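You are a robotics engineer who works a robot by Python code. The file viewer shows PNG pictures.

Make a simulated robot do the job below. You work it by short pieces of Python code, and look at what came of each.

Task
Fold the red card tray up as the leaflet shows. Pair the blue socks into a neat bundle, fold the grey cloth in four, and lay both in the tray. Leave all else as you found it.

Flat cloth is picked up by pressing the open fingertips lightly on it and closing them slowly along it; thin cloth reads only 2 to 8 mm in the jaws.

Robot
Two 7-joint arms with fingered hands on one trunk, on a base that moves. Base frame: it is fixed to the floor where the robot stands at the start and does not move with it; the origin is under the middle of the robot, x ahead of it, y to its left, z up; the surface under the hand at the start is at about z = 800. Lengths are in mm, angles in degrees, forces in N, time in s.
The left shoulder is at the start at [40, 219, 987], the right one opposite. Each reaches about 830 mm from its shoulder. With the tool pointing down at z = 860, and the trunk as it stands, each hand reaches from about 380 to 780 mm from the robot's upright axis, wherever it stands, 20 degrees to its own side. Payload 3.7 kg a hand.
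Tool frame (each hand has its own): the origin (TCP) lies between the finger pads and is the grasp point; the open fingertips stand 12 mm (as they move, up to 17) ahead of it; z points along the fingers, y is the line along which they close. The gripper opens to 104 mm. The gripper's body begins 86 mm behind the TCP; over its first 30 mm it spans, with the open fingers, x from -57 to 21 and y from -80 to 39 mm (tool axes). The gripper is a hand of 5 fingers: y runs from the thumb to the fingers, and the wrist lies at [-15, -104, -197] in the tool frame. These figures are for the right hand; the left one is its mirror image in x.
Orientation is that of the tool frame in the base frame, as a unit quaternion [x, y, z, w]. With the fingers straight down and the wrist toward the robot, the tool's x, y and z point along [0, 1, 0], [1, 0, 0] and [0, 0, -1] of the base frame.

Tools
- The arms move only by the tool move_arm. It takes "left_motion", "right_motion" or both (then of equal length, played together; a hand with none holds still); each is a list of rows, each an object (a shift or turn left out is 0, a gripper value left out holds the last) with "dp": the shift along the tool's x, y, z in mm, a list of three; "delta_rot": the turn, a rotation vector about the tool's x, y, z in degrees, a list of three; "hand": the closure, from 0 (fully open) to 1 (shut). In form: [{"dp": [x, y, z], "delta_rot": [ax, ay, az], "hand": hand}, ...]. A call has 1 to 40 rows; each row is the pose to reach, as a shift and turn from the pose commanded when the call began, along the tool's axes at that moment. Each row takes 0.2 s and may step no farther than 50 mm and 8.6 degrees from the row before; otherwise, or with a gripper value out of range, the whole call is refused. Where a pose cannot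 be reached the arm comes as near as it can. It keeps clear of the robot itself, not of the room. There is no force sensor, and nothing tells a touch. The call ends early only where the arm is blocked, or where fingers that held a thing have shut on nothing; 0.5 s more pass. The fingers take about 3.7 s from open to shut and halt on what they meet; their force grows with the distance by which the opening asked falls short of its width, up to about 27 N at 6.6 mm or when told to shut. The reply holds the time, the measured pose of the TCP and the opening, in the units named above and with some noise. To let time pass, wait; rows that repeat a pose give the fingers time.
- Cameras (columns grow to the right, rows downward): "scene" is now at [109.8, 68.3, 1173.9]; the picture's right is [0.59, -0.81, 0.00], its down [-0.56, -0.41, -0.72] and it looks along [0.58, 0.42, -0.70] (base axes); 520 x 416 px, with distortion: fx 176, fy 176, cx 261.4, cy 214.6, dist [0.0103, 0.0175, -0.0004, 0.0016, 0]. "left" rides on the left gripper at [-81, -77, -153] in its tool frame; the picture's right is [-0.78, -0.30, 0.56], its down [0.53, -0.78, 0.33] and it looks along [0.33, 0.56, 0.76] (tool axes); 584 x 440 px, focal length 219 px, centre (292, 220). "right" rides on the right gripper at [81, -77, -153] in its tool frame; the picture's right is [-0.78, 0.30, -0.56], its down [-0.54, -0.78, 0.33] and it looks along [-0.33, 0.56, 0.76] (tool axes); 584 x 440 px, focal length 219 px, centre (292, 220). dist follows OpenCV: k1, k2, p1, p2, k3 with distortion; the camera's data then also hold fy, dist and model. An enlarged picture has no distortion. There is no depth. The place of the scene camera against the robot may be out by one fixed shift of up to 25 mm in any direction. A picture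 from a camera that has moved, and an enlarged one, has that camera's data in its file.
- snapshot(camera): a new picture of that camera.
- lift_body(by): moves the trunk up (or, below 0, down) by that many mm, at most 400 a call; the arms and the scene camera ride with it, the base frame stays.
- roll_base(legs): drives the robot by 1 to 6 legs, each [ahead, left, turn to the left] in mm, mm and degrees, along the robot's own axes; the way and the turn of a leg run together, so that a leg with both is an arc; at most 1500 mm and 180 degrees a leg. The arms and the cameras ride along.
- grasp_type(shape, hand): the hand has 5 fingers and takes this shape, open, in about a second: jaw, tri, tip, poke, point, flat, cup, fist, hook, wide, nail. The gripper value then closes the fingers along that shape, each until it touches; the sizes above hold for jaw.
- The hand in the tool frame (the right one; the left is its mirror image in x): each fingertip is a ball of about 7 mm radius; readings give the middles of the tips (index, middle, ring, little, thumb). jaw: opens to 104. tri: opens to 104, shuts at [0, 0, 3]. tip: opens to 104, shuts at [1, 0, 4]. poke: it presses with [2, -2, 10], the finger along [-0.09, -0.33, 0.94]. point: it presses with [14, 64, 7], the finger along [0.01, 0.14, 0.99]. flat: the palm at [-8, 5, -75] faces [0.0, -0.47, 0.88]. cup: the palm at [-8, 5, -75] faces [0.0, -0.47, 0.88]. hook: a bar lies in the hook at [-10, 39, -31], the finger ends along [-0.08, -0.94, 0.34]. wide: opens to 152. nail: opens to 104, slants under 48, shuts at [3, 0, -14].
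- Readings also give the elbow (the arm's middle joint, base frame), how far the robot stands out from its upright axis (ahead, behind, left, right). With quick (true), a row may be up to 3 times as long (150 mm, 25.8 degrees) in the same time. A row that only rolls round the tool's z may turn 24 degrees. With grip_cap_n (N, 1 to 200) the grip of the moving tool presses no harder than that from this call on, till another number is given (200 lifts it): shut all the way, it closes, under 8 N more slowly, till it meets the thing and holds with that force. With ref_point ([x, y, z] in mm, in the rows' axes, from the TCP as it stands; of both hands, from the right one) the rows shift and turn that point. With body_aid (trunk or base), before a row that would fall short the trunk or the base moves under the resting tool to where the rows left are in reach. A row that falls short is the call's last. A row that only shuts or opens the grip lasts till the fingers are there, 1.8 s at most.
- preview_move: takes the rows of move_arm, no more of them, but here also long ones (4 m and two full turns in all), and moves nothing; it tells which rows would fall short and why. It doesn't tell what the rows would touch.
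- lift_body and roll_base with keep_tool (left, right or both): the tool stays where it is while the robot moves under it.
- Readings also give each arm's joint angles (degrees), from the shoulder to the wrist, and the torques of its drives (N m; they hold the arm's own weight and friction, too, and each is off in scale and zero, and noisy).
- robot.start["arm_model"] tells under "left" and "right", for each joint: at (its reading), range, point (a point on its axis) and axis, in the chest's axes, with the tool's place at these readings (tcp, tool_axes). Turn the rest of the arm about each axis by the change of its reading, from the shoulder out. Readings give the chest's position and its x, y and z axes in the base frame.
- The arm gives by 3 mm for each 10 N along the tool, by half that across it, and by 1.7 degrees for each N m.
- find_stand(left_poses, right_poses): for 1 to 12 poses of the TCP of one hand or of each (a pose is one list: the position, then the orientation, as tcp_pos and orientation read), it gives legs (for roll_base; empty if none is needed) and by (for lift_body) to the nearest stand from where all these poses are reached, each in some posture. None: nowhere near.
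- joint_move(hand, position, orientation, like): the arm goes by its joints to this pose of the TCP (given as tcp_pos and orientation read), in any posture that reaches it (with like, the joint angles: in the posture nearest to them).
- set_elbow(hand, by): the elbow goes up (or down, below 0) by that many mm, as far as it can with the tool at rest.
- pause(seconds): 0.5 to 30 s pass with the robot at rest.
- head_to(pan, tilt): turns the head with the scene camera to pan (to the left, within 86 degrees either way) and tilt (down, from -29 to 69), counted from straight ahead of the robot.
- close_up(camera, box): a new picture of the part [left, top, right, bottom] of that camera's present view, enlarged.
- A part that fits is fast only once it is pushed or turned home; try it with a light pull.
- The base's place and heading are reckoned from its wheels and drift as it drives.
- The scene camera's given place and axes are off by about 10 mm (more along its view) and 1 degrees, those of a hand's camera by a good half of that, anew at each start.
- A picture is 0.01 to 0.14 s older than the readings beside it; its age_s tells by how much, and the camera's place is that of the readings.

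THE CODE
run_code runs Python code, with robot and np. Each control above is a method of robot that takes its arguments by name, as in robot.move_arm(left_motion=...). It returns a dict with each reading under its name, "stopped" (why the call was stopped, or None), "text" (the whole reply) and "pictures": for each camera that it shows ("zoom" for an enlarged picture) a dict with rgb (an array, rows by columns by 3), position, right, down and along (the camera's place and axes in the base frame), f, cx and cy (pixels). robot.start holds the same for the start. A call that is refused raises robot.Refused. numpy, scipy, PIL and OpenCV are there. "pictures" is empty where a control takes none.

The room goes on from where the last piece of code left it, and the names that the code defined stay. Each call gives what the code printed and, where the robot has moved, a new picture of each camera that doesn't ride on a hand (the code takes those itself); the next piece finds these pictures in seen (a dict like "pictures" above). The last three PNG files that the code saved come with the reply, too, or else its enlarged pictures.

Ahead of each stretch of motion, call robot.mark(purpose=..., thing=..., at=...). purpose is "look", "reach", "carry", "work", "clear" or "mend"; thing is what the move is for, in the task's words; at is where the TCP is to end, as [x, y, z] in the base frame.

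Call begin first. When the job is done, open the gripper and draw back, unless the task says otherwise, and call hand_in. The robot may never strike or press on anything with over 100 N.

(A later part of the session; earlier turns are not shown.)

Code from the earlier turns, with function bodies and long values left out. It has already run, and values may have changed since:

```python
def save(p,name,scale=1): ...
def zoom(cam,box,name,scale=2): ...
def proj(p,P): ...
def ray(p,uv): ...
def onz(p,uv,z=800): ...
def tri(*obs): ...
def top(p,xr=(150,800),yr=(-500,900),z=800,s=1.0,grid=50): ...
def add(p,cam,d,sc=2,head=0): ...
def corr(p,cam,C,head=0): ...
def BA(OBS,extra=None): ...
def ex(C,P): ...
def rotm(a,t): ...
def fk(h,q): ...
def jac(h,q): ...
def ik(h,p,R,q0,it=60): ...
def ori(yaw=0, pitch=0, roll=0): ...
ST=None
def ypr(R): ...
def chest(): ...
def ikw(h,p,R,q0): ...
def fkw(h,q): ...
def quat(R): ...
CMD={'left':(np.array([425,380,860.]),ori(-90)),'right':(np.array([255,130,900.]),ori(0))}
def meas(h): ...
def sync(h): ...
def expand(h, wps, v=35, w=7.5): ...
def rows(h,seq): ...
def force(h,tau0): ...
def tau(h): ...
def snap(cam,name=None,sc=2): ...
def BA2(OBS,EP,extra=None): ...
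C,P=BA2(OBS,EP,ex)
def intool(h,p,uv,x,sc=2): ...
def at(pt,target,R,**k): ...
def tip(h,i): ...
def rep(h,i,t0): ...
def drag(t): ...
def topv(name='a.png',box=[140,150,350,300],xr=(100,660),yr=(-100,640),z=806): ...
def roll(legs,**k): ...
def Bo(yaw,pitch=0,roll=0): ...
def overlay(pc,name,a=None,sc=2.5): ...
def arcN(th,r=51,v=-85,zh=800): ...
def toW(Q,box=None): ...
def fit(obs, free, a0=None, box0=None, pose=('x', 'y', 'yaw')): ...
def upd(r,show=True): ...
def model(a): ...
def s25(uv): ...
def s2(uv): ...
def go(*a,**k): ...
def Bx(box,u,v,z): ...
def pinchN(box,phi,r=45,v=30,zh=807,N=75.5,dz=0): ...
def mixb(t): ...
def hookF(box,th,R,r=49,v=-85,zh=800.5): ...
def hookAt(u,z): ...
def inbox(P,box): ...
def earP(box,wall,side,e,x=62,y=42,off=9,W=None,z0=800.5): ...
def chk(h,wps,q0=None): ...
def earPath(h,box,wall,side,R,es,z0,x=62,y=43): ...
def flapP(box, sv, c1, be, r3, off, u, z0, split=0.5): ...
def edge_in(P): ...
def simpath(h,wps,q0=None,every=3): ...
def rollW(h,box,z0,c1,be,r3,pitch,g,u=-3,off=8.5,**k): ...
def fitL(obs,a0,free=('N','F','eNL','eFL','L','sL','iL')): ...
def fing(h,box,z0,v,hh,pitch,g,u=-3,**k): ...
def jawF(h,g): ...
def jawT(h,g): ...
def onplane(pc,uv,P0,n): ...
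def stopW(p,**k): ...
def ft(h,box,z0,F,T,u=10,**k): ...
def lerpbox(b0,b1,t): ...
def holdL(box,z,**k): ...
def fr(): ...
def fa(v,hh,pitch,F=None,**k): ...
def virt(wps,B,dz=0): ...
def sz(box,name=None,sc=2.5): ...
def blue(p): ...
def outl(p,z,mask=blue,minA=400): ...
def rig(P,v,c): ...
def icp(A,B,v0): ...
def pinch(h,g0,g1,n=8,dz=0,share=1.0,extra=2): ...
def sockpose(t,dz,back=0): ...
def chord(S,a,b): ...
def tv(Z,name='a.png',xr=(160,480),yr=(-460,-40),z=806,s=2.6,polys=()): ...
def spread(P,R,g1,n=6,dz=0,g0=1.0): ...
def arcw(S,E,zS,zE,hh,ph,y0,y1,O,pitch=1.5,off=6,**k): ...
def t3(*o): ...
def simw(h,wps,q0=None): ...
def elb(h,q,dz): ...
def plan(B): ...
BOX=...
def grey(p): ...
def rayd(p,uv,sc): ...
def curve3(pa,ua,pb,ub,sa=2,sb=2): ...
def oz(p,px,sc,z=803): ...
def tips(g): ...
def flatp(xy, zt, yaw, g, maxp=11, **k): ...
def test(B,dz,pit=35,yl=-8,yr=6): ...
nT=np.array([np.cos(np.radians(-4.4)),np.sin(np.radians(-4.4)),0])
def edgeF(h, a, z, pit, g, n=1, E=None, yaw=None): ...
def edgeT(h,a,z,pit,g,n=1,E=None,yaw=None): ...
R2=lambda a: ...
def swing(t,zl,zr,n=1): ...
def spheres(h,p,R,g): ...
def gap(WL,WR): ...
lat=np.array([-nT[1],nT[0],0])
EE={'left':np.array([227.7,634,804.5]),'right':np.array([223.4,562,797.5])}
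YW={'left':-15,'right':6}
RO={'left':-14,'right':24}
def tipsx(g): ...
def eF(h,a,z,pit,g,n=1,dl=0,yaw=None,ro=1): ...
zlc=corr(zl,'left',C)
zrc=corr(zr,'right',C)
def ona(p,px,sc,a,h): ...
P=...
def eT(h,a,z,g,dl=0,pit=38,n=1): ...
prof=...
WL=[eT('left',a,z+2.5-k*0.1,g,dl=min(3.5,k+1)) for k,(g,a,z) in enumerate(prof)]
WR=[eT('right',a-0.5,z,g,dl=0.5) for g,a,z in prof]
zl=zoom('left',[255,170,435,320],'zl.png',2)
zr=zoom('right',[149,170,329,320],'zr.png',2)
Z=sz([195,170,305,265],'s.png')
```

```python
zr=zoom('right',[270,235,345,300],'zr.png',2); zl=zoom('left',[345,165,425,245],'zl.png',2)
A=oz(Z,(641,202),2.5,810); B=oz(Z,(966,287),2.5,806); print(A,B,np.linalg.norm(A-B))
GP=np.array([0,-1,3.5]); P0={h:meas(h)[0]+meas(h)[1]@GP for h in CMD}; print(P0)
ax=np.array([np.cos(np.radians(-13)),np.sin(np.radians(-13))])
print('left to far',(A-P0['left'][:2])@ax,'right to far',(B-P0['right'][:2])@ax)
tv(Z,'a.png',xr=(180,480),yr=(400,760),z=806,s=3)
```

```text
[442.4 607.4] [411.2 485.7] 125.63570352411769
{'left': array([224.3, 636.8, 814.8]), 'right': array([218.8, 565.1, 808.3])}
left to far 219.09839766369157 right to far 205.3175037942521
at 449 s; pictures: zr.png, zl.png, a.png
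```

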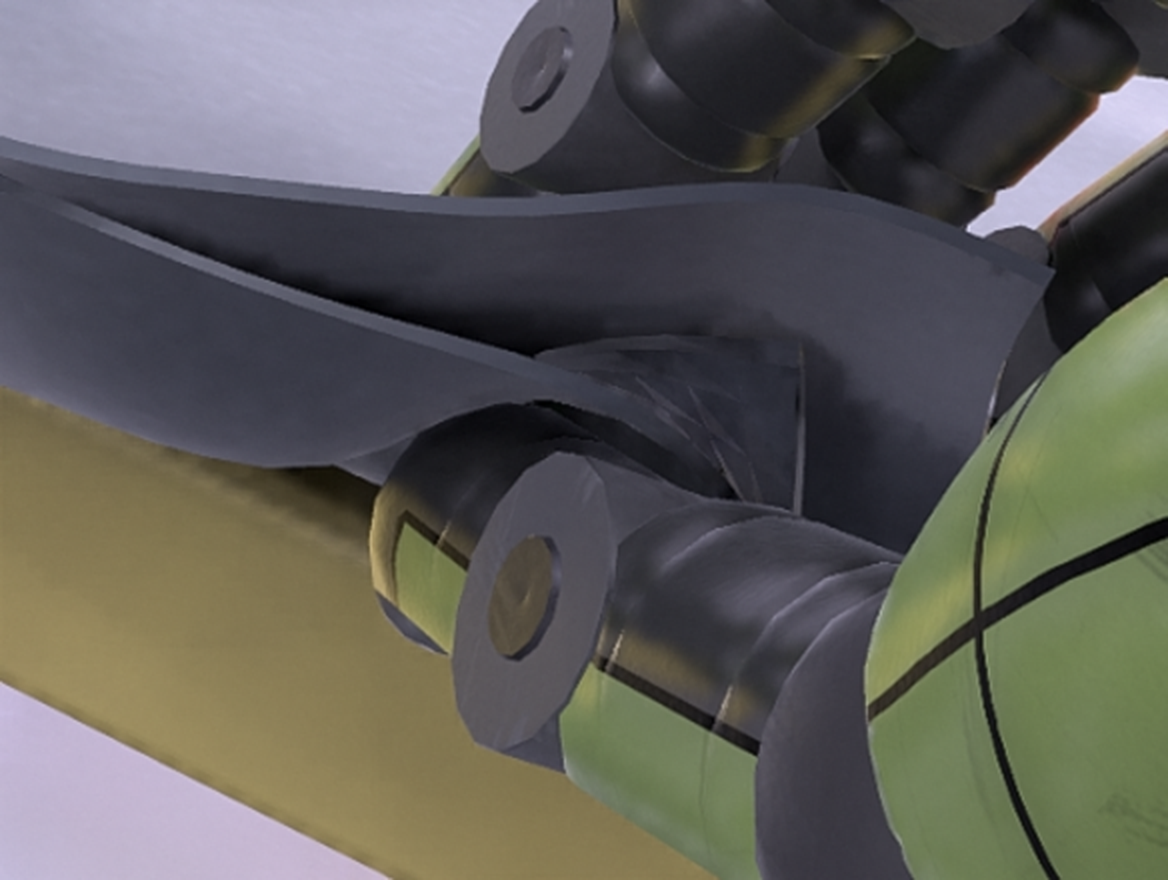

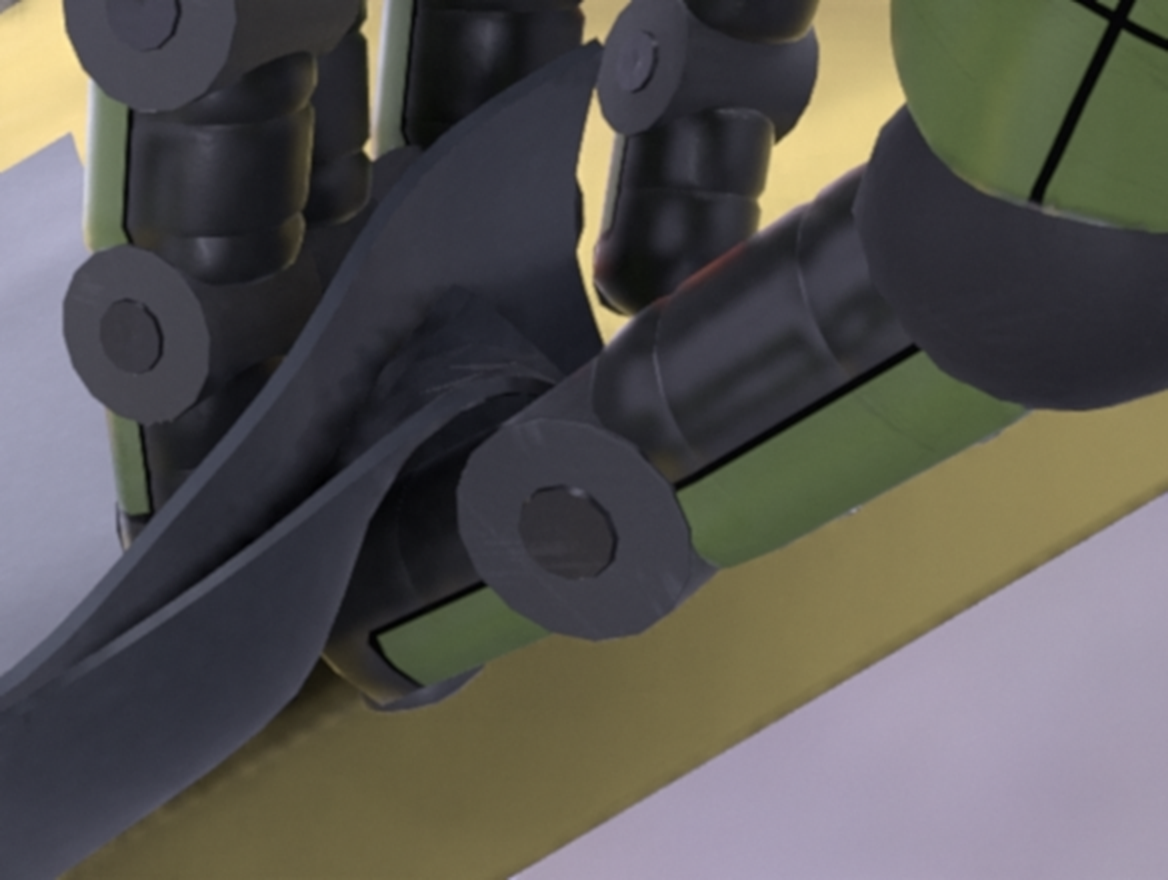

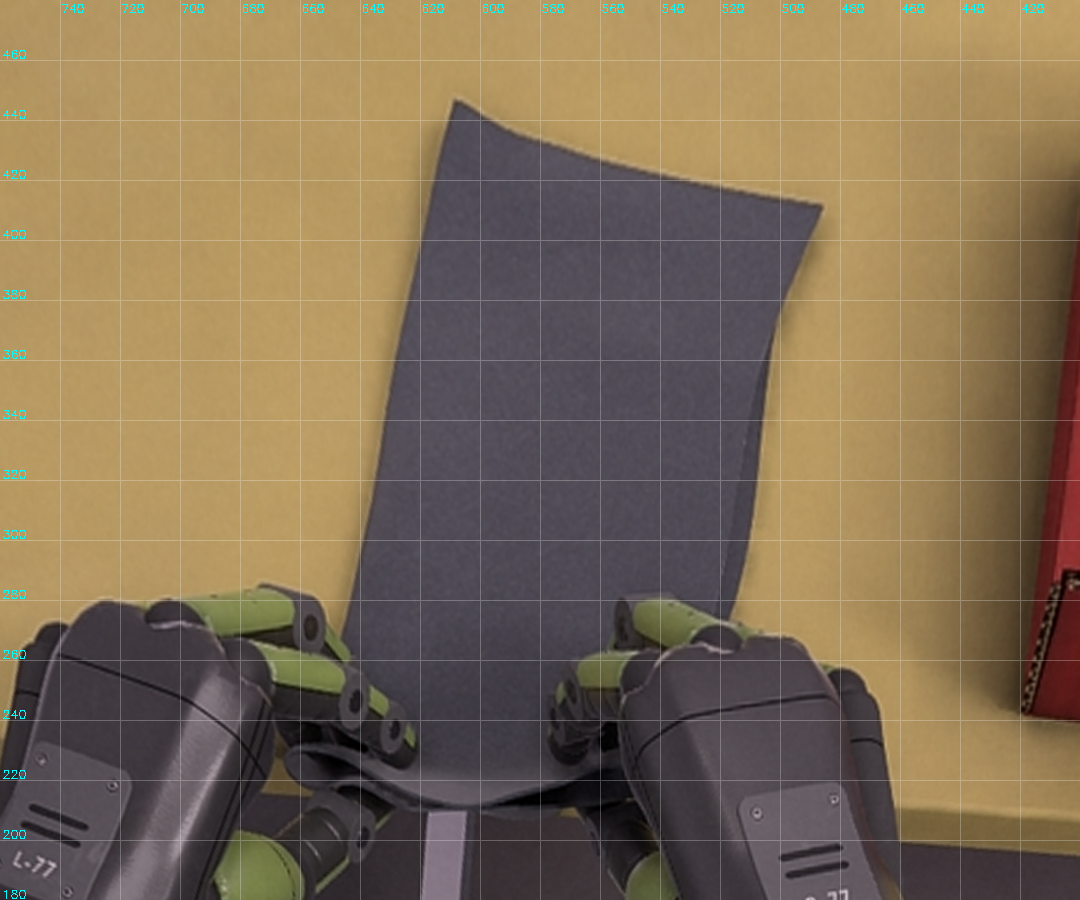

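```python
def pair(Pl,psi,beta,pit,n=1,sep=71.0,off=11,**k):
    # Pl: left pinch (left arm frame); psi: heading of the strip; beta: direction from the strip's body to the pinch (180 back, 90 up, 0 ahead)
    d=np.array([np.cos(np.radians(psi)),np.sin(np.radians(psi)),0]); l=np.array([-d[1],d[0],0])
    Pr=np.array(Pl,float)-l*sep-off*(d*np.cos(np.radians(beta))+np.array([0,0,np.sin(np.radians(beta))]))+[0,0,-6.7]
    dy=k.pop('dy')
    return at(GP,Pl,ori(YW['left']+dy,pit,RO['left']),n=n,**k),at(GP,Pr,ori(YW['right']+dy,pit,RO['right']),n=n,**k)
print(pair(P0['left'],-13,180,38,dy=0)[1]['p'],CMD['right'][0])
UP=[pair([226,637,832],-13,165,38,dy=0,n=2),pair([245,632,880],-12,135,36,dy=-0.5,n=2),pair([285,622,950],-10,110,32,dy=-1,n=3),pair([335,608,1020],-8,95,27,dy=-2,n=3),pair([368,598,1070],-7,90,24,dy=-2.5,n=3),pair([375,596,1108],-6.9,90,22,dy=-2.5,n=2)]
WL=[w[0] for w in UP]; WR=[w[1] for w in UP]
gap(WL,WR); simpath('left',WL,every=5); simpath('right',WR,every=5)
r=go(left=WL,right=WR,preview=True)
```

```text
[218.1 563.7 811.2] [218.7 562.9 810.3]
15 15 [(39, 0, 0), (39, 0, 0), (38, 0, 0), (38, 0, 0), (37, 0, 0), (36, 0, 0), (35, 0, 0), (34, 0, 0), (33, 0, 0), (31, 0, 0), (31, 0, 0), (30, 0, 0), (29, 0, 0), (28, 0, 0), (28, 0, 0)]
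0 [224. 638. 827.] [  1.  44. -32. 122.   4. -22.  46.] elbow [-188.  922.  905.] err 0.0
5 [271. 626. 930.] [ 29.  47. -40. 126.  25. -42.  45.] elbow [-90. 943. 950.] err 0.0
10 [ 346.  606. 1040.] [ 59.  37. -44. 109.  49. -61.  37.] elbow [  26.  907. 1017.] err 0.0
14 [ 375.  597. 1112.] [ 73.  30. -44.  96.  58. -70.  32.] elbow [  71.  877. 1072.] err 0.0
0 [219. 563. 818.] [ 48.  27. -99. 116. -36. -74. 113.] elbow [ 77. 164. 942.] err 0.0
5 [263. 553. 914.] [ 61.  31. -89. 124. -11. -74. 104.] elbow [ 112.  151. 1001.] err 0.0
10 [ 337.  533. 1022.] [ 78.  33. -78. 116.  23. -69.  93.] elbow [ 137.  140. 1087.] err 0.0
14 [ 366.  524. 1094.] [ 88.  32. -73. 107.  41. -69.  83.] elbow [ 144.  146. 1135.] err 0.0
every row is in reach
left fingertips at the last pose, as now bent (base frame): [[380.0, 589.0, 1110.0], [386.0, 604.0, 1108.0], [388.0, 622.0, 1105.0], [391.0, 639.0, 1113.0], [369.0, 599.0, 1106.0]]
right fingertips at the last pose, as now bent (base frame): [[374.0, 532.0, 1096.0], [377.0, 517.0, 1090.0], [378.0, 500.0, 1085.0], [377.0, 481.0, 1090.0], [360.0, 526.0, 1091.0]]
at 449 s; pictures: scene
```

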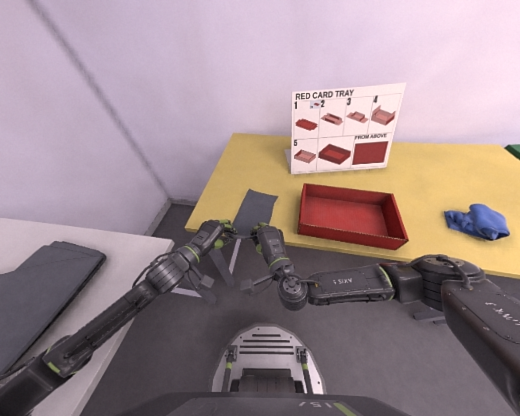

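```python
ZT0=sz([285,170,420,262],'t.png')
def boxpix(Z,box,sc=2.5):
    return [np.round((proj(Z,Bx(box,u,v,z))+0.5)*sc) for u,v,z in[(-90,140,866),(90,140,866),(90,-140,866),(-90,-140,866),(-92,146,803),(-92,-146,803)]]
print(boxpix(ZT0,BOX))
robot.mark(purpose='carry',thing='grey cloth',at=[375,597,1112])
r=go(left=WL,right=WR)
print(ST['left_fingertips'],ST['right_fingertips'])
S=snap('scene','sc.png',2.4)
L=snap('left','l.png')
```

```text
[array([174., 591.]), array([207., 202.]), array([1015.,  303.]), array([1151.,  745.]), array([125., 698.]), array([1051.,  852.])]
left [ 375.8  597.5 1110.5] err [ 0.9  0.6 -1. ] ypr [-17.6  21.9 -13.8] w 1.5 q [ 73.  29. -43.  97.  57. -71.  32.]
right [ 365.4  524.6 1094. ] err [-0.9  0.5  0.4] ypr [ 4.  22.2 23.9] w 6.3 q [ 89.  33. -74. 108.  41. -68.  84.]
t 452.8
[[-6.1, 5.2, 5.0], [10.9, 5.6, 4.1], [27.8, 1.7, 0.3], [42.1, 3.7, -11.8], [-0.1, -7.8, 2.3]] [[6.6, 8.0, 4.6], [-11.3, 8.2, 2.9], [-28.3, 3.8, 0.7], [-42.7, 4.1, -11.9], [0.8, -7.7, 0.8]]
at 453 s; pictures: scene, t.png, sc.png, l.png
```

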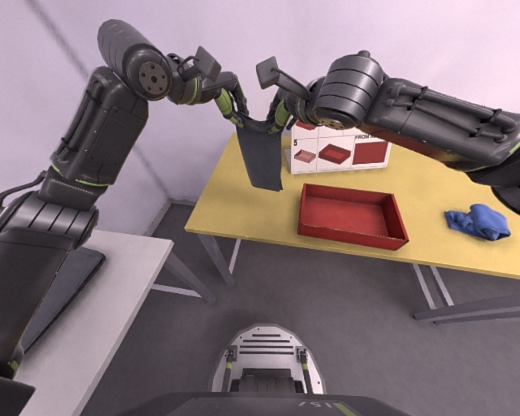

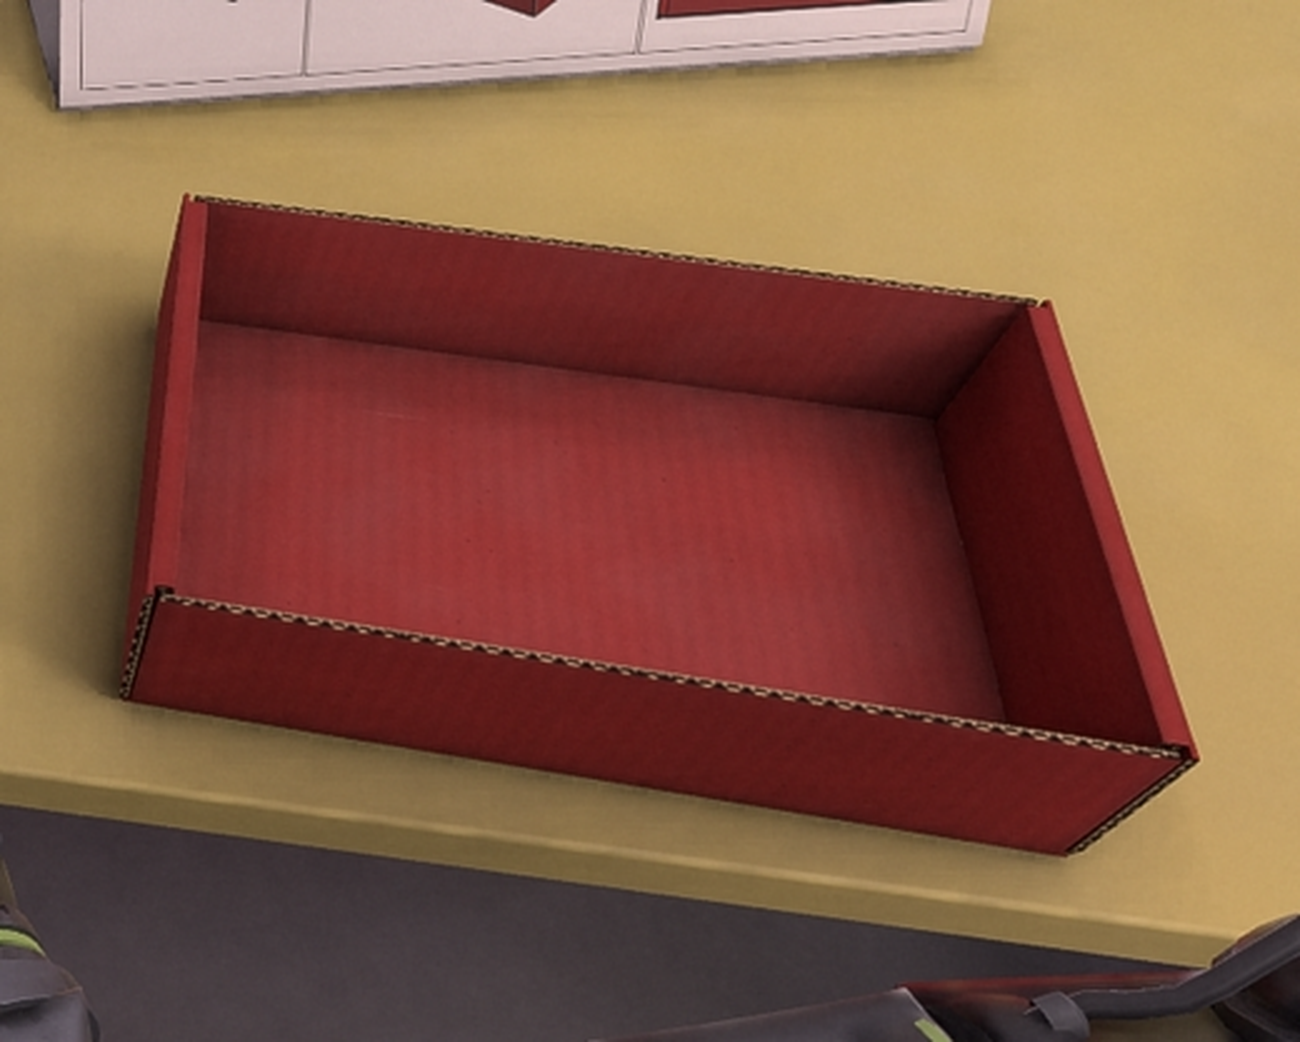

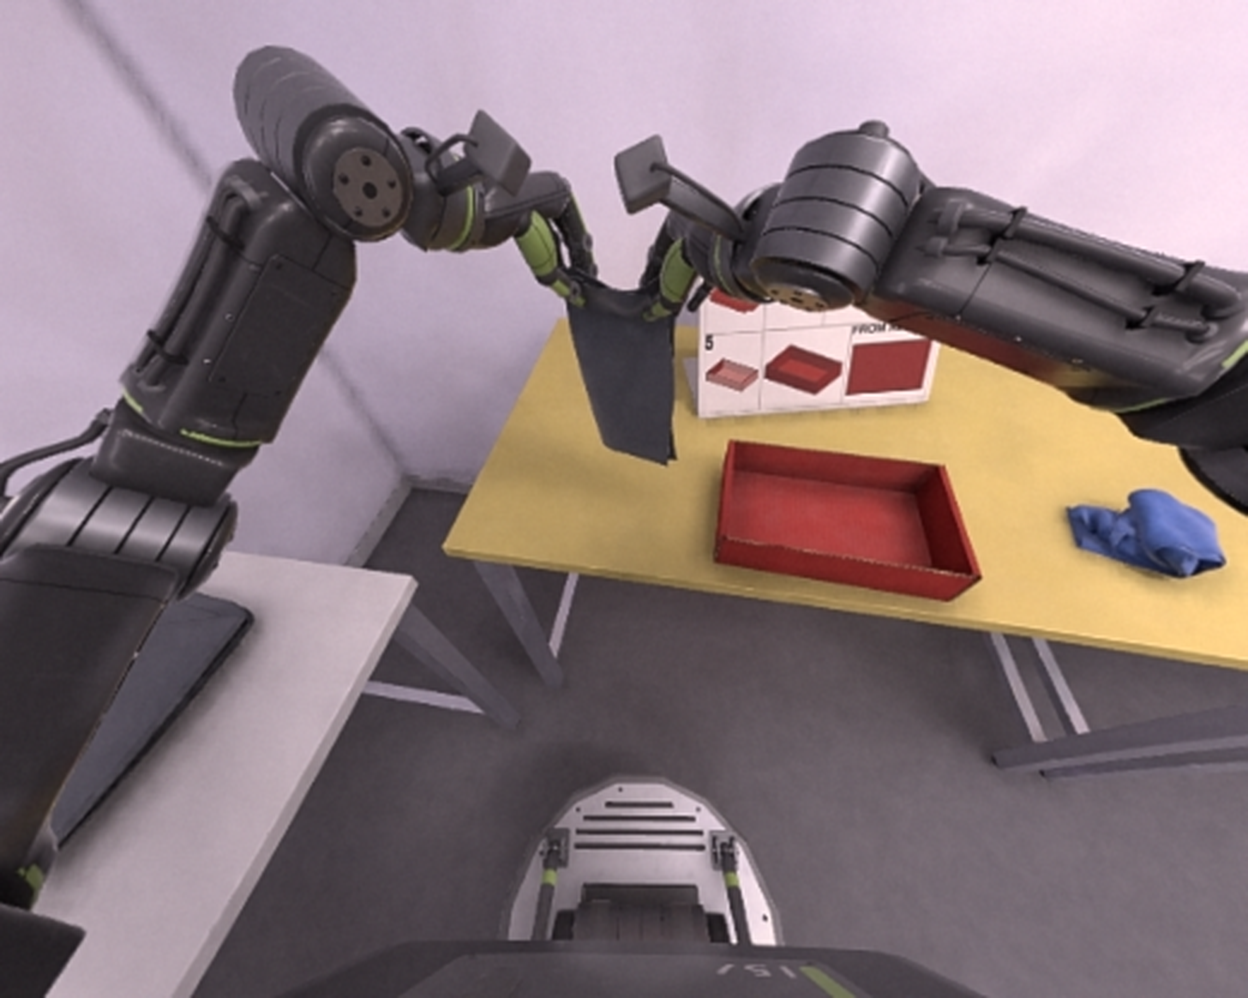

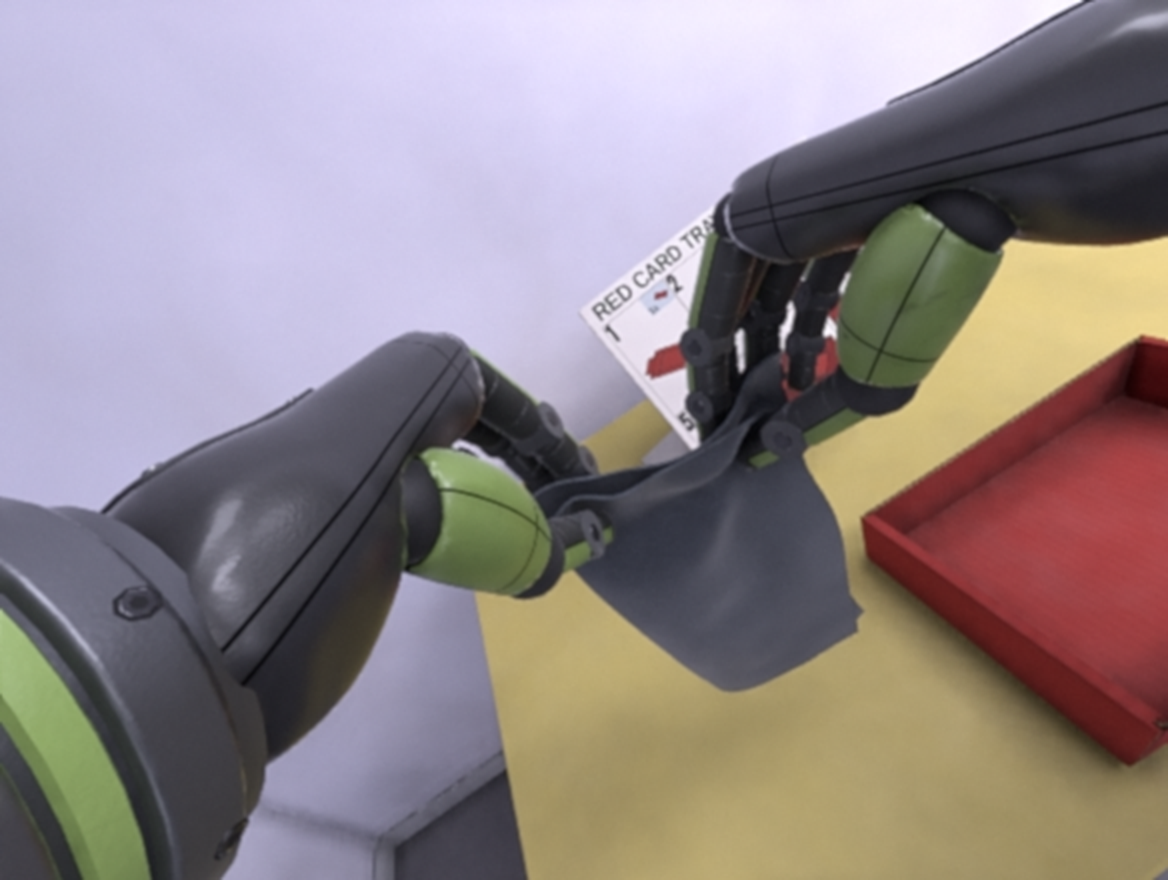

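```python
Zh=sz([225,105,305,205],'s.png',2)
Rr=snap('right','r.png'); Lc=corr(L,'left',C); Rc=corr(Rr,'right',C); Sc=corr(S,'scene',C,head=ST['robot x, y, heading'][2])
print(t3((Sc,(667,465),2.4),(Lc,(858,631),2)),t3((Sc,(676,459),2.4),(Lc,(863,612),2)),t3((Sc,(605,445),2.4),(Lc,(730,690),2)))
```

```text
[368. 487. 870.] [372. 475. 878.] [392. 584. 878.]
at 454 s; pictures: s.png, r.png
```

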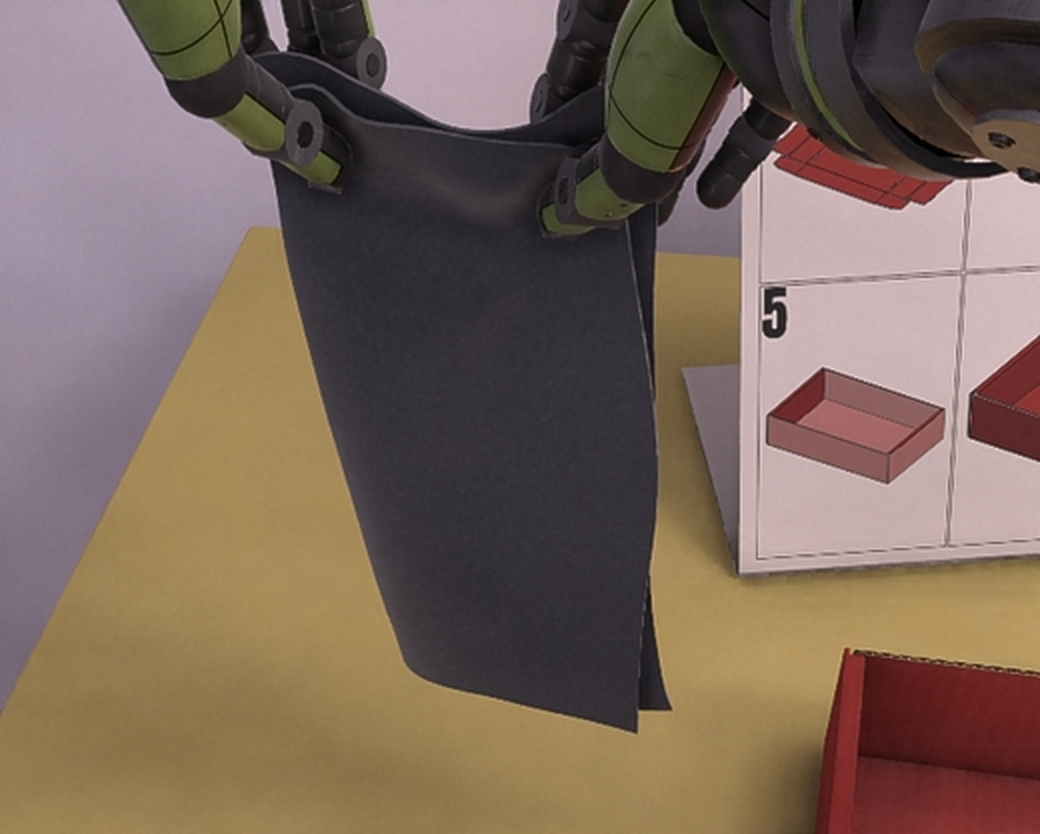

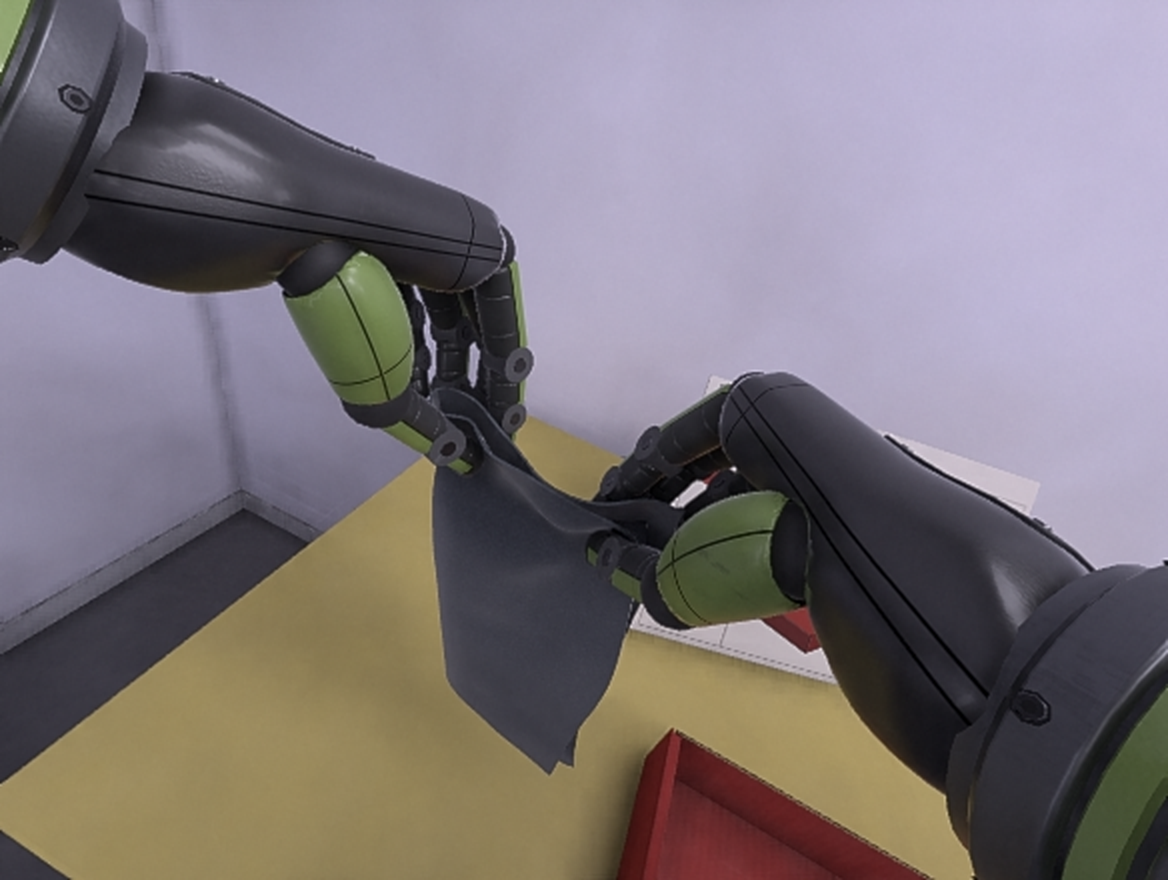

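```python
print(t3((Zh,(637,733),2),(Rc,(551,773),2)),t3((Zh,(671,709),2),(Rc,(573,767),2)),t3((Zh,(412,672),2),(Rc,(447,682),2)))
print(t3((Zh,(637,733),2),(Lc,(858,631),2)),t3((Zh,(671,709),2),(Lc,(863,612),2)),t3((Lc,(858,631),2),(Rc,(551,773),2)))
print('top fold corner',t3((Zh,(258,58),2),(Rc,(434,398),2)),'thumb tips',t3((Zh,(325,175),2),(Rc,(468,460),2)),tip('left',4),t3((Zh,(558,215),2),(Lc,(752,455),2)),tip('right',4))
def onx(p,px,sc,x):
    o,d=ray(p,(np.array(px,float)+0.5)/sc-0.5); return np.round(o+d*(x-o[0])/d[0])
for px in[(275,170),(310,350),(365,540),(410,665)]: print('fold side',onx(Zh,px,2,380))
for px in[(628,220),(657,220),(655,470),(637,733),(671,709)]: print('open side',onx(Zh,px,2,367))
```

```text
[348. 488. 888.] [354. 476. 897.] [370. 580. 895.]
[369. 485. 869.] [373. 473. 879.] [359. 487. 881.]
top fold corner [ 350.  604. 1137.] thumb tips [ 370.  594. 1097.] [ 369.5  598.8 1105.5] [ 365.  523. 1091.] [ 358.4  525.2 1090.7]
fold side [ 380.  612. 1094.]
fold side [ 380.  608. 1033.]
fold side [380. 596. 953.]
fold side [380. 583. 890.]
open side [ 367.  503. 1087.]
open side [ 367.  494. 1088.]
open side [367. 489. 999.]
open side [367. 487. 869.]
open side [367. 474. 884.]
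at 454 s; pictures: none, as the robot has not moved
```

```python
def pair(Pl,psi,beta,pit,n=1,sep=70.5,off=17,dr=5,dy=-2.5,**k):
    d=np.array([np.cos(np.radians(psi)),np.sin(np.radians(psi)),0]); l=np.array([-d[1],d[0],0])
    Pr=np.array(Pl,float)-l*sep-off*(d*np.cos(np.radians(beta))+np.array([0,0,np.sin(np.radians(beta))]))+[0,0,-6.7]
    return at(GP,Pl,ori(YW['left']+dy,pit,RO['left']+dr),n=n,**k),at(GP,Pr,ori(YW['right']+dy,pit,RO['right']+dr),n=n,**k)
w=pair([375,596,1132],-6.9,90,22,n=3,sep=69.5)
gap([w[0]],[w[1]])
robot.mark(purpose='carry',thing='grey cloth',at=[378,323,1135])
r=go(left=[w[0]],right=[w[1]],show=False)
b=np.array(ST['robot x, y, heading']); d=rotm([0,0,1],-np.radians(b[2]))[:2,:2]@np.array([2,-276.])
r=roll([[float(d[0]),float(d[1]),0.0]])
ZT1=sz([205,120,345,262],'t.png',2.2)
L=snap('left','l.png'); Rr=snap('right','r.png')
print(boxpix(ZT1,BOX,2.2)); print(ST['left_width'],ST['right_width'])
```

```text
3 3 [(27, 0, 0), (27, 0, 0), (27, 0, 0)]
[-202.4  217.5    5.5] None
left [ 379.2  326.  1134.2] [ 1.9 -0.6 -1.4]
right [ 370.4  255.  1112. ] [ 1.1 -0.2  0.5]
[array([192., 642.]), array([303., 395.]), array([792., 459.]), array([773., 737.]), array([207., 712.]), array([763., 809.])]
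1.5 6.3
at 458 s; pictures: scene, t.png, l.png, r.png
```

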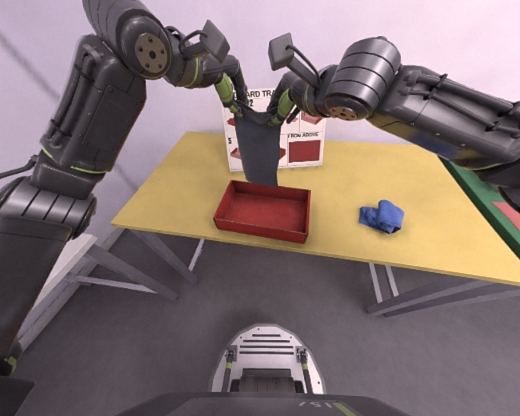

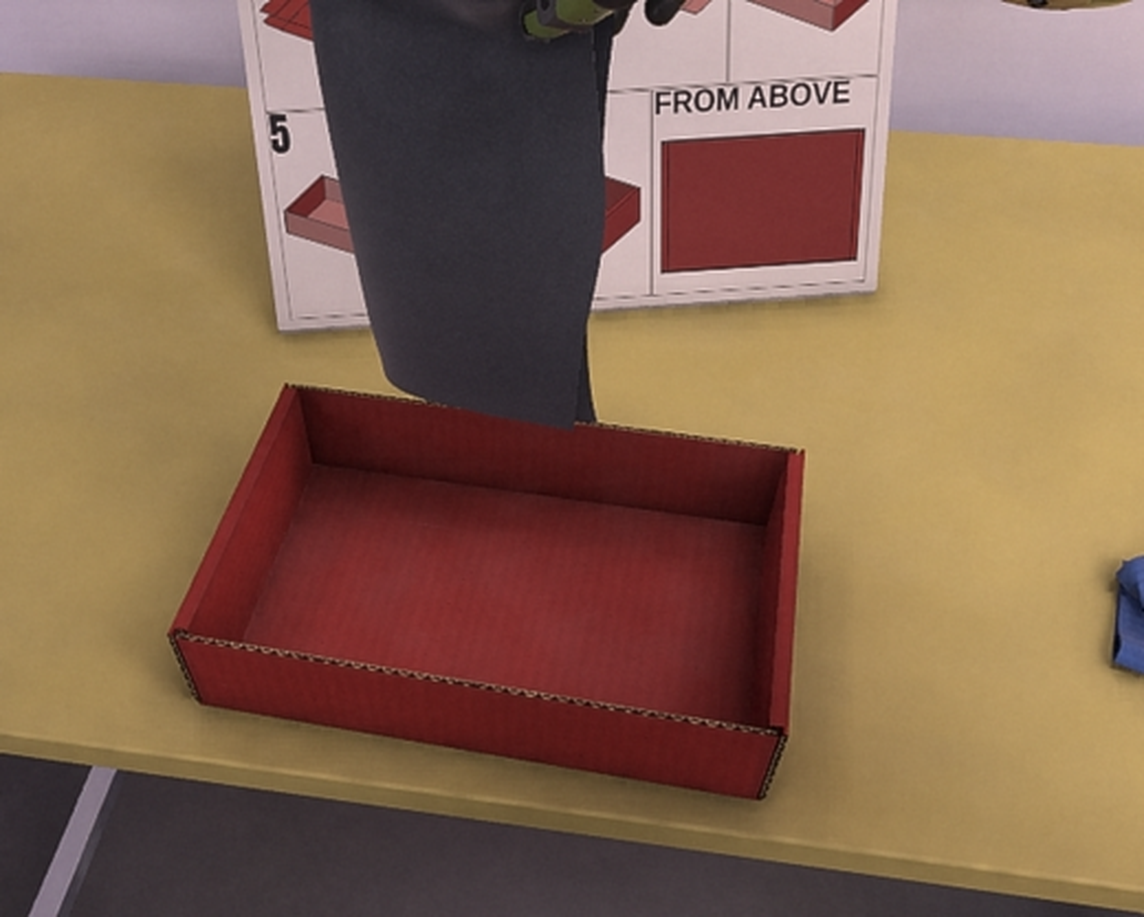

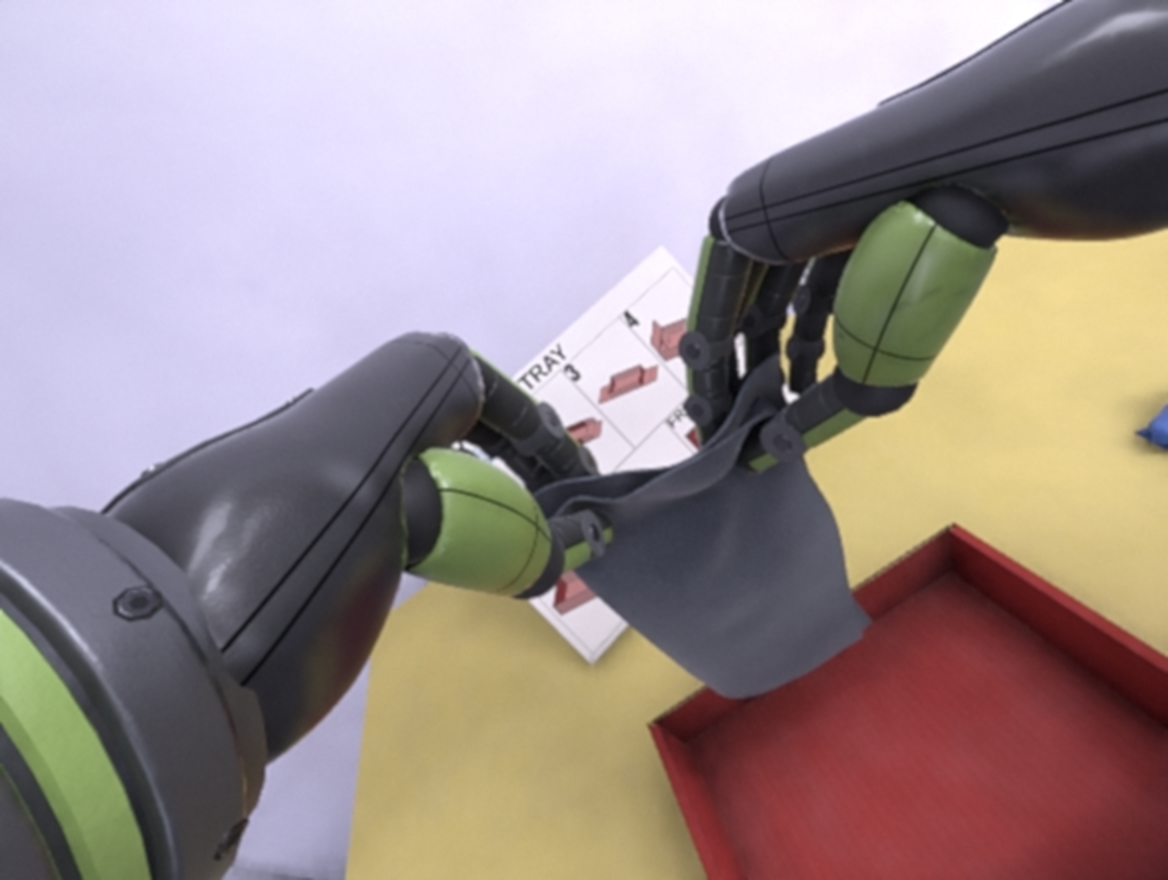

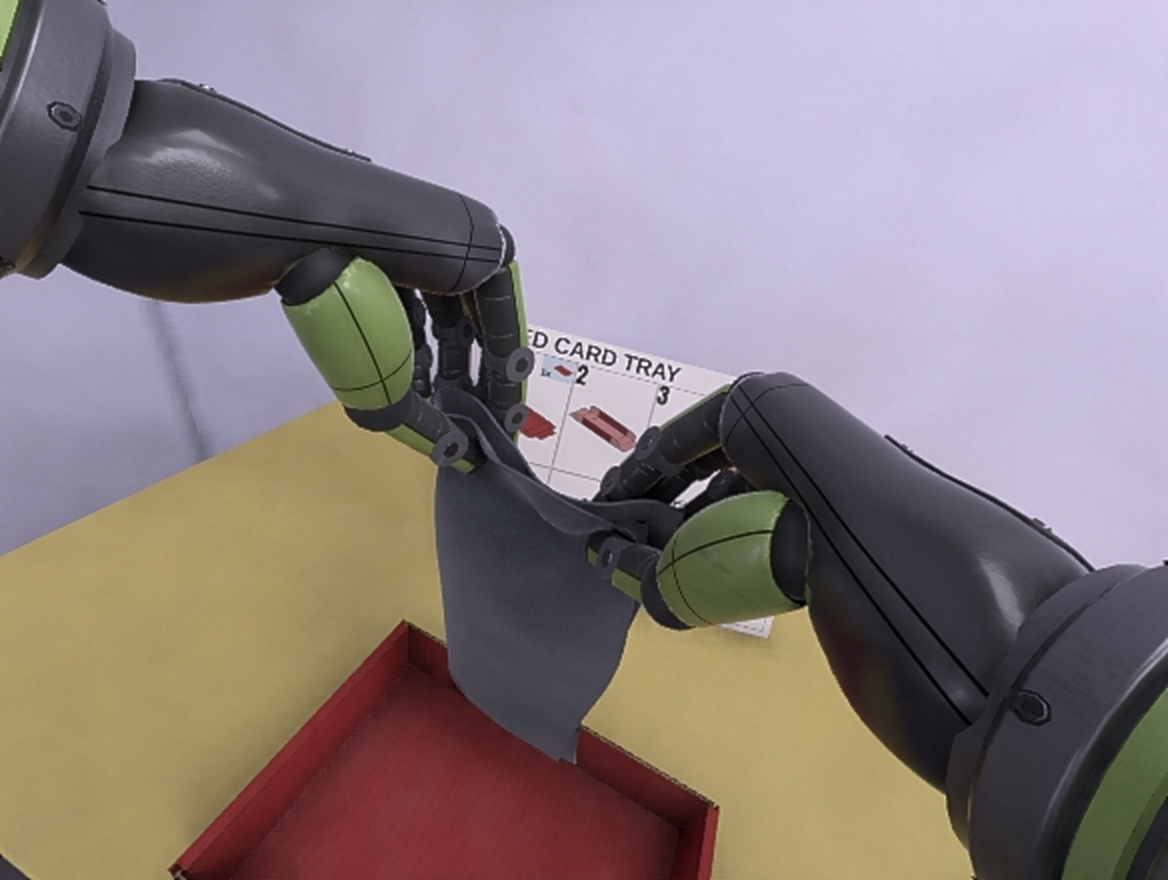

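```python
Q=np.array([oz(ZT1,p,2.2,866) for p in[(192,635),(298,389),(789,451),(769,728)]]); print(Q)
c=Q.mean(0); ev=(Q[0]+Q[1]-Q[2]-Q[3])/2; eu=(Q[1]+Q[2]-Q[0]-Q[3])/2; print(c,np.linalg.norm(ev),np.linalg.norm(eu),np.degrees(np.arctan2(ev[1],ev[0]))-90,np.degrees(np.arctan2(eu[1],eu[0])))
print('floor far corners',oz(ZT1,(314,463),2.2,805),oz(ZT1,(764,524),2.2,805))
BOX=dict(BOX,c=c,yaw=np.degrees(np.arctan2(ev[1],ev[0]))-90)
Lc=corr(L,'left',C); Rc=corr(Rr,'right',C)
print('rim FL',inbox(t3((Lc,(664,724),2),(Rc,(408,624),2)),BOX),inbox(np.r_[oz(Lc,(664,724),2,868),868],BOX),inbox(np.r_[oz(Rc,(408,624),2,861),861],BOX))
for nm,o in(('open near',((ZT1,(573,429),2.2),(Lc,(862,637),2),(Rc,(561,759),2))),('open far',((ZT1,(596,422),2.2),(Lc,(871,621),2),(Rc,(575,765),2))),('fold',((ZT1,(390,380),2.2),(Lc,(735,698),2),(Rc,(452,675),2)))): print(nm,inbox(t3(*o),BOX))
for h in CMD:
    CMD[h]=(meas(h)[0]+([-0.9,-0.5,1.0] if h=='left' else [0.6,-0.5,-0.4]),CMD[h][1]); print(h,inbox(meas(h)[0]+meas(h)[1]@GP,BOX))
```

```text
[[249.7 412.1]
 [429.1 393. ]
 [396.5 112.8]
 [216.9 134.9]]
[323.1 263.2] 280.6117959031659 180.67819458916458 -6.691944178423796 -6.546807254620208
floor far corners [429.2 392.2] [396.9 115.9]
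rim FL [ 82.6 136.4 881. ] [ 91.2 140.2 868. ] [ 89.  144.9 861. ]
open near [ 49.2 -24.6 900. ]
open far [ 49.4 -35.7 906. ]
fold [ 54.   71.6 914. ]
left [  48.7   68.3 1130.6]
right [  47.9   -0.9 1108.8]
at 458 s; pictures: none, as the robot has not moved
```

```python
FZ=807.5
def bp(u,v,h,beta,pit,n=1,**k):
    k.setdefault('off',13); k.setdefault('dr',4)
    return pair(Bx(BOX,u,v,FZ+h),BOX['yaw'],beta,pit,n=n,sep=70,dy=-2.3,**k)
DR=[bp(56,80,255,90,18,n=3,off=15),bp(56,80,233,90,17,n=2),bp(49,80,222,90,16),bp(38,80,211,90,15),bp(22,80,197,90,14),bp(5,79,181,90,13),bp(-13,79,164,90,12),bp(-31,78,147,90,11),bp(-47,78,131,90,10),bp(-58,77,117,90,9),
    bp(-57,76,104,85,7),bp(-44,75,92,75,5),bp(-29,74,78,65,3,off=12),bp(-14,73,63,55,1,off=12),bp(0,72,49,45,-1,off=11,dr=3.5),bp(10,71,37,35,-2,off=11,dr=3)]
WL=[w[0] for w in DR]; WR=[w[1] for w in DR]
gap(WL,WR); simpath('left',WL,every=6); simpath('right',WR,every=6)
r=go(left=WL,right=WR,preview=True)
```

```text
19 19 [(26, 0, 0), (25, 0, 0), (24, 0, 0), (23, 0, 0), (23, 0, 0), (22, 0, 0), (21, 0, 0), (20, 0, 0), (19, 0, 0), (18, 0, 0), (17, 0, 0), (16, 0, 0), (15, 0, 0), (13, 0, 0), (11, 0, 0), (8, 0, 0), (6, 0, 0), (3, 0, 0), (2, 0, 0)]
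0 [ 382.  329. 1112.] [ 75.  28. -45.  97.  54. -74.  33.] elbow [  84.  600. 1078.] err 0.0
6 [ 370.  339. 1022.] [ 66.  31. -47.  99.  53. -71.  33.] elbow [  62.  613. 1037.] err 0.0
12 [275. 347. 928.] [ 51.  41. -50. 119.  47. -71.  42.] elbow [ -0. 653. 994.] err 0.0
18 [343. 333. 848.] [ 55.  29. -55.  91.  52. -68.  30.] elbow [ 44. 596. 983.] err 0.0
0 [ 374.  258. 1089.] [ 87.  33. -73. 106.  42. -64.  84.] elbow [ 148. -131. 1127.] err 0.0
6 [ 362.  267. 1002.] [ 79.  32. -76. 107.  37. -62.  88.] elbow [ 146. -126. 1088.] err 0.0
12 [267. 275. 908.] [ 68.  33. -82. 121.  25. -70. 101.] elbow [ 129. -131. 1034.] err 0.0
18 [325. 263. 835.] [ 67.  31. -84.  99.  39. -55.  90.] elbow [ 131. -121. 1028.] err 0.0
every row is in reach
left fingertips at the last pose, as now bent (base frame): [[346.0, 326.0, 844.0], [351.0, 342.0, 842.0], [353.0, 360.0, 842.0], [359.0, 375.0, 851.0], [335.0, 337.0, 846.0]]
right fingertips at the last pose, as now bent (base frame): [[332.0, 271.0, 833.0], [333.0, 255.0, 827.0], [330.0, 238.0, 822.0], [332.0, 220.0, 826.0], [318.0, 264.0, 834.0]]
at 458 s; pictures: scene
```

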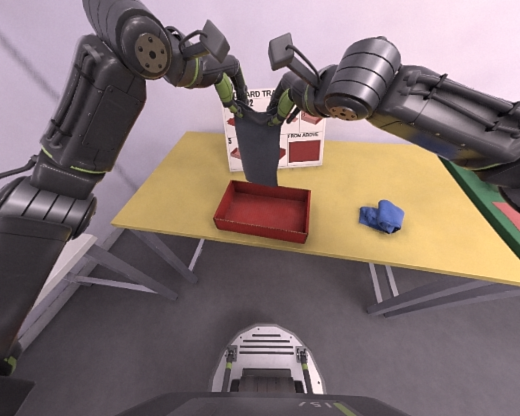

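```python
def bp(u,v,h,beta,pit,n=1,off=13,dr=4,yi=0,sep=70,**k):
    Pl=Bx(BOX,u,v,FZ+h); psi=BOX['yaw']; d=np.array([np.cos(np.radians(psi)),np.sin(np.radians(psi)),0]); l=np.array([-d[1],d[0],0])
    Pr=Pl-l*sep-off*(d*np.cos(np.radians(beta))+np.array([0,0,np.sin(np.radians(beta))]))+[0,0,-6.7]
    return at(GP,Pl,ori(YW['left']-2.3-yi,pit,RO['left']+dr),n=n,**k),at(GP,Pr,ori(YW['right']-2.3+yi,pit,RO['right']+dr),n=n,**k)
D1=[bp(56,80,255,90,18,n=3,off=15),bp(56,80,233,90,17,n=2),bp(49,80,222,90,16),bp(38,80,211,90,15),bp(22,80,197,90,14,yi=0.5),bp(5,79,181,90,13,yi=1),bp(-13,79,164,90,12,yi=1.5),bp(-31,78,147,90,11,yi=2),bp(-47,78,131,90,10,yi=2.5),bp(-58,77,117,90,9,yi=3)]
WL=[w[0] for w in D1]; WR=[w[1] for w in D1]
gap(WL,WR)
robot.mark(purpose='work',thing='grey cloth',at=[275,347,928])
r=go(left=WL,right=WR)
Zt=sz([205,150,325,255],'t.png',2.4)
L=snap('left','l.png'); Rr=snap('right','r.png')
```

```text
13 13 [(26, 0, 0), (25, 0, 0), (24, 0, 0), (23, 0, 0), (23, 0, 0), (22, 0, 0), (21, 0, 0), (22, 0, 0), (23, 0, 0), (24, 0, 0), (25, 0, 0), (26, 0, 0), (26, 0, 0)]
left [274.9 349.4 926.8] err [-0.1  2.6 -1.3] ypr [-20.7   8.9  -9.9] w 1.5 q [ 51.  41. -48. 117.  50. -70.  37.]
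right [266.  276.  907.9] err [-1.   0.7 -0.1] ypr [ 6.4  9.2 28. ] w 6.3 q [ 67.  34. -81. 120.  26. -66.  98.]
t 461.5
at 462 s; pictures: scene, t.png, l.png, r.png
```

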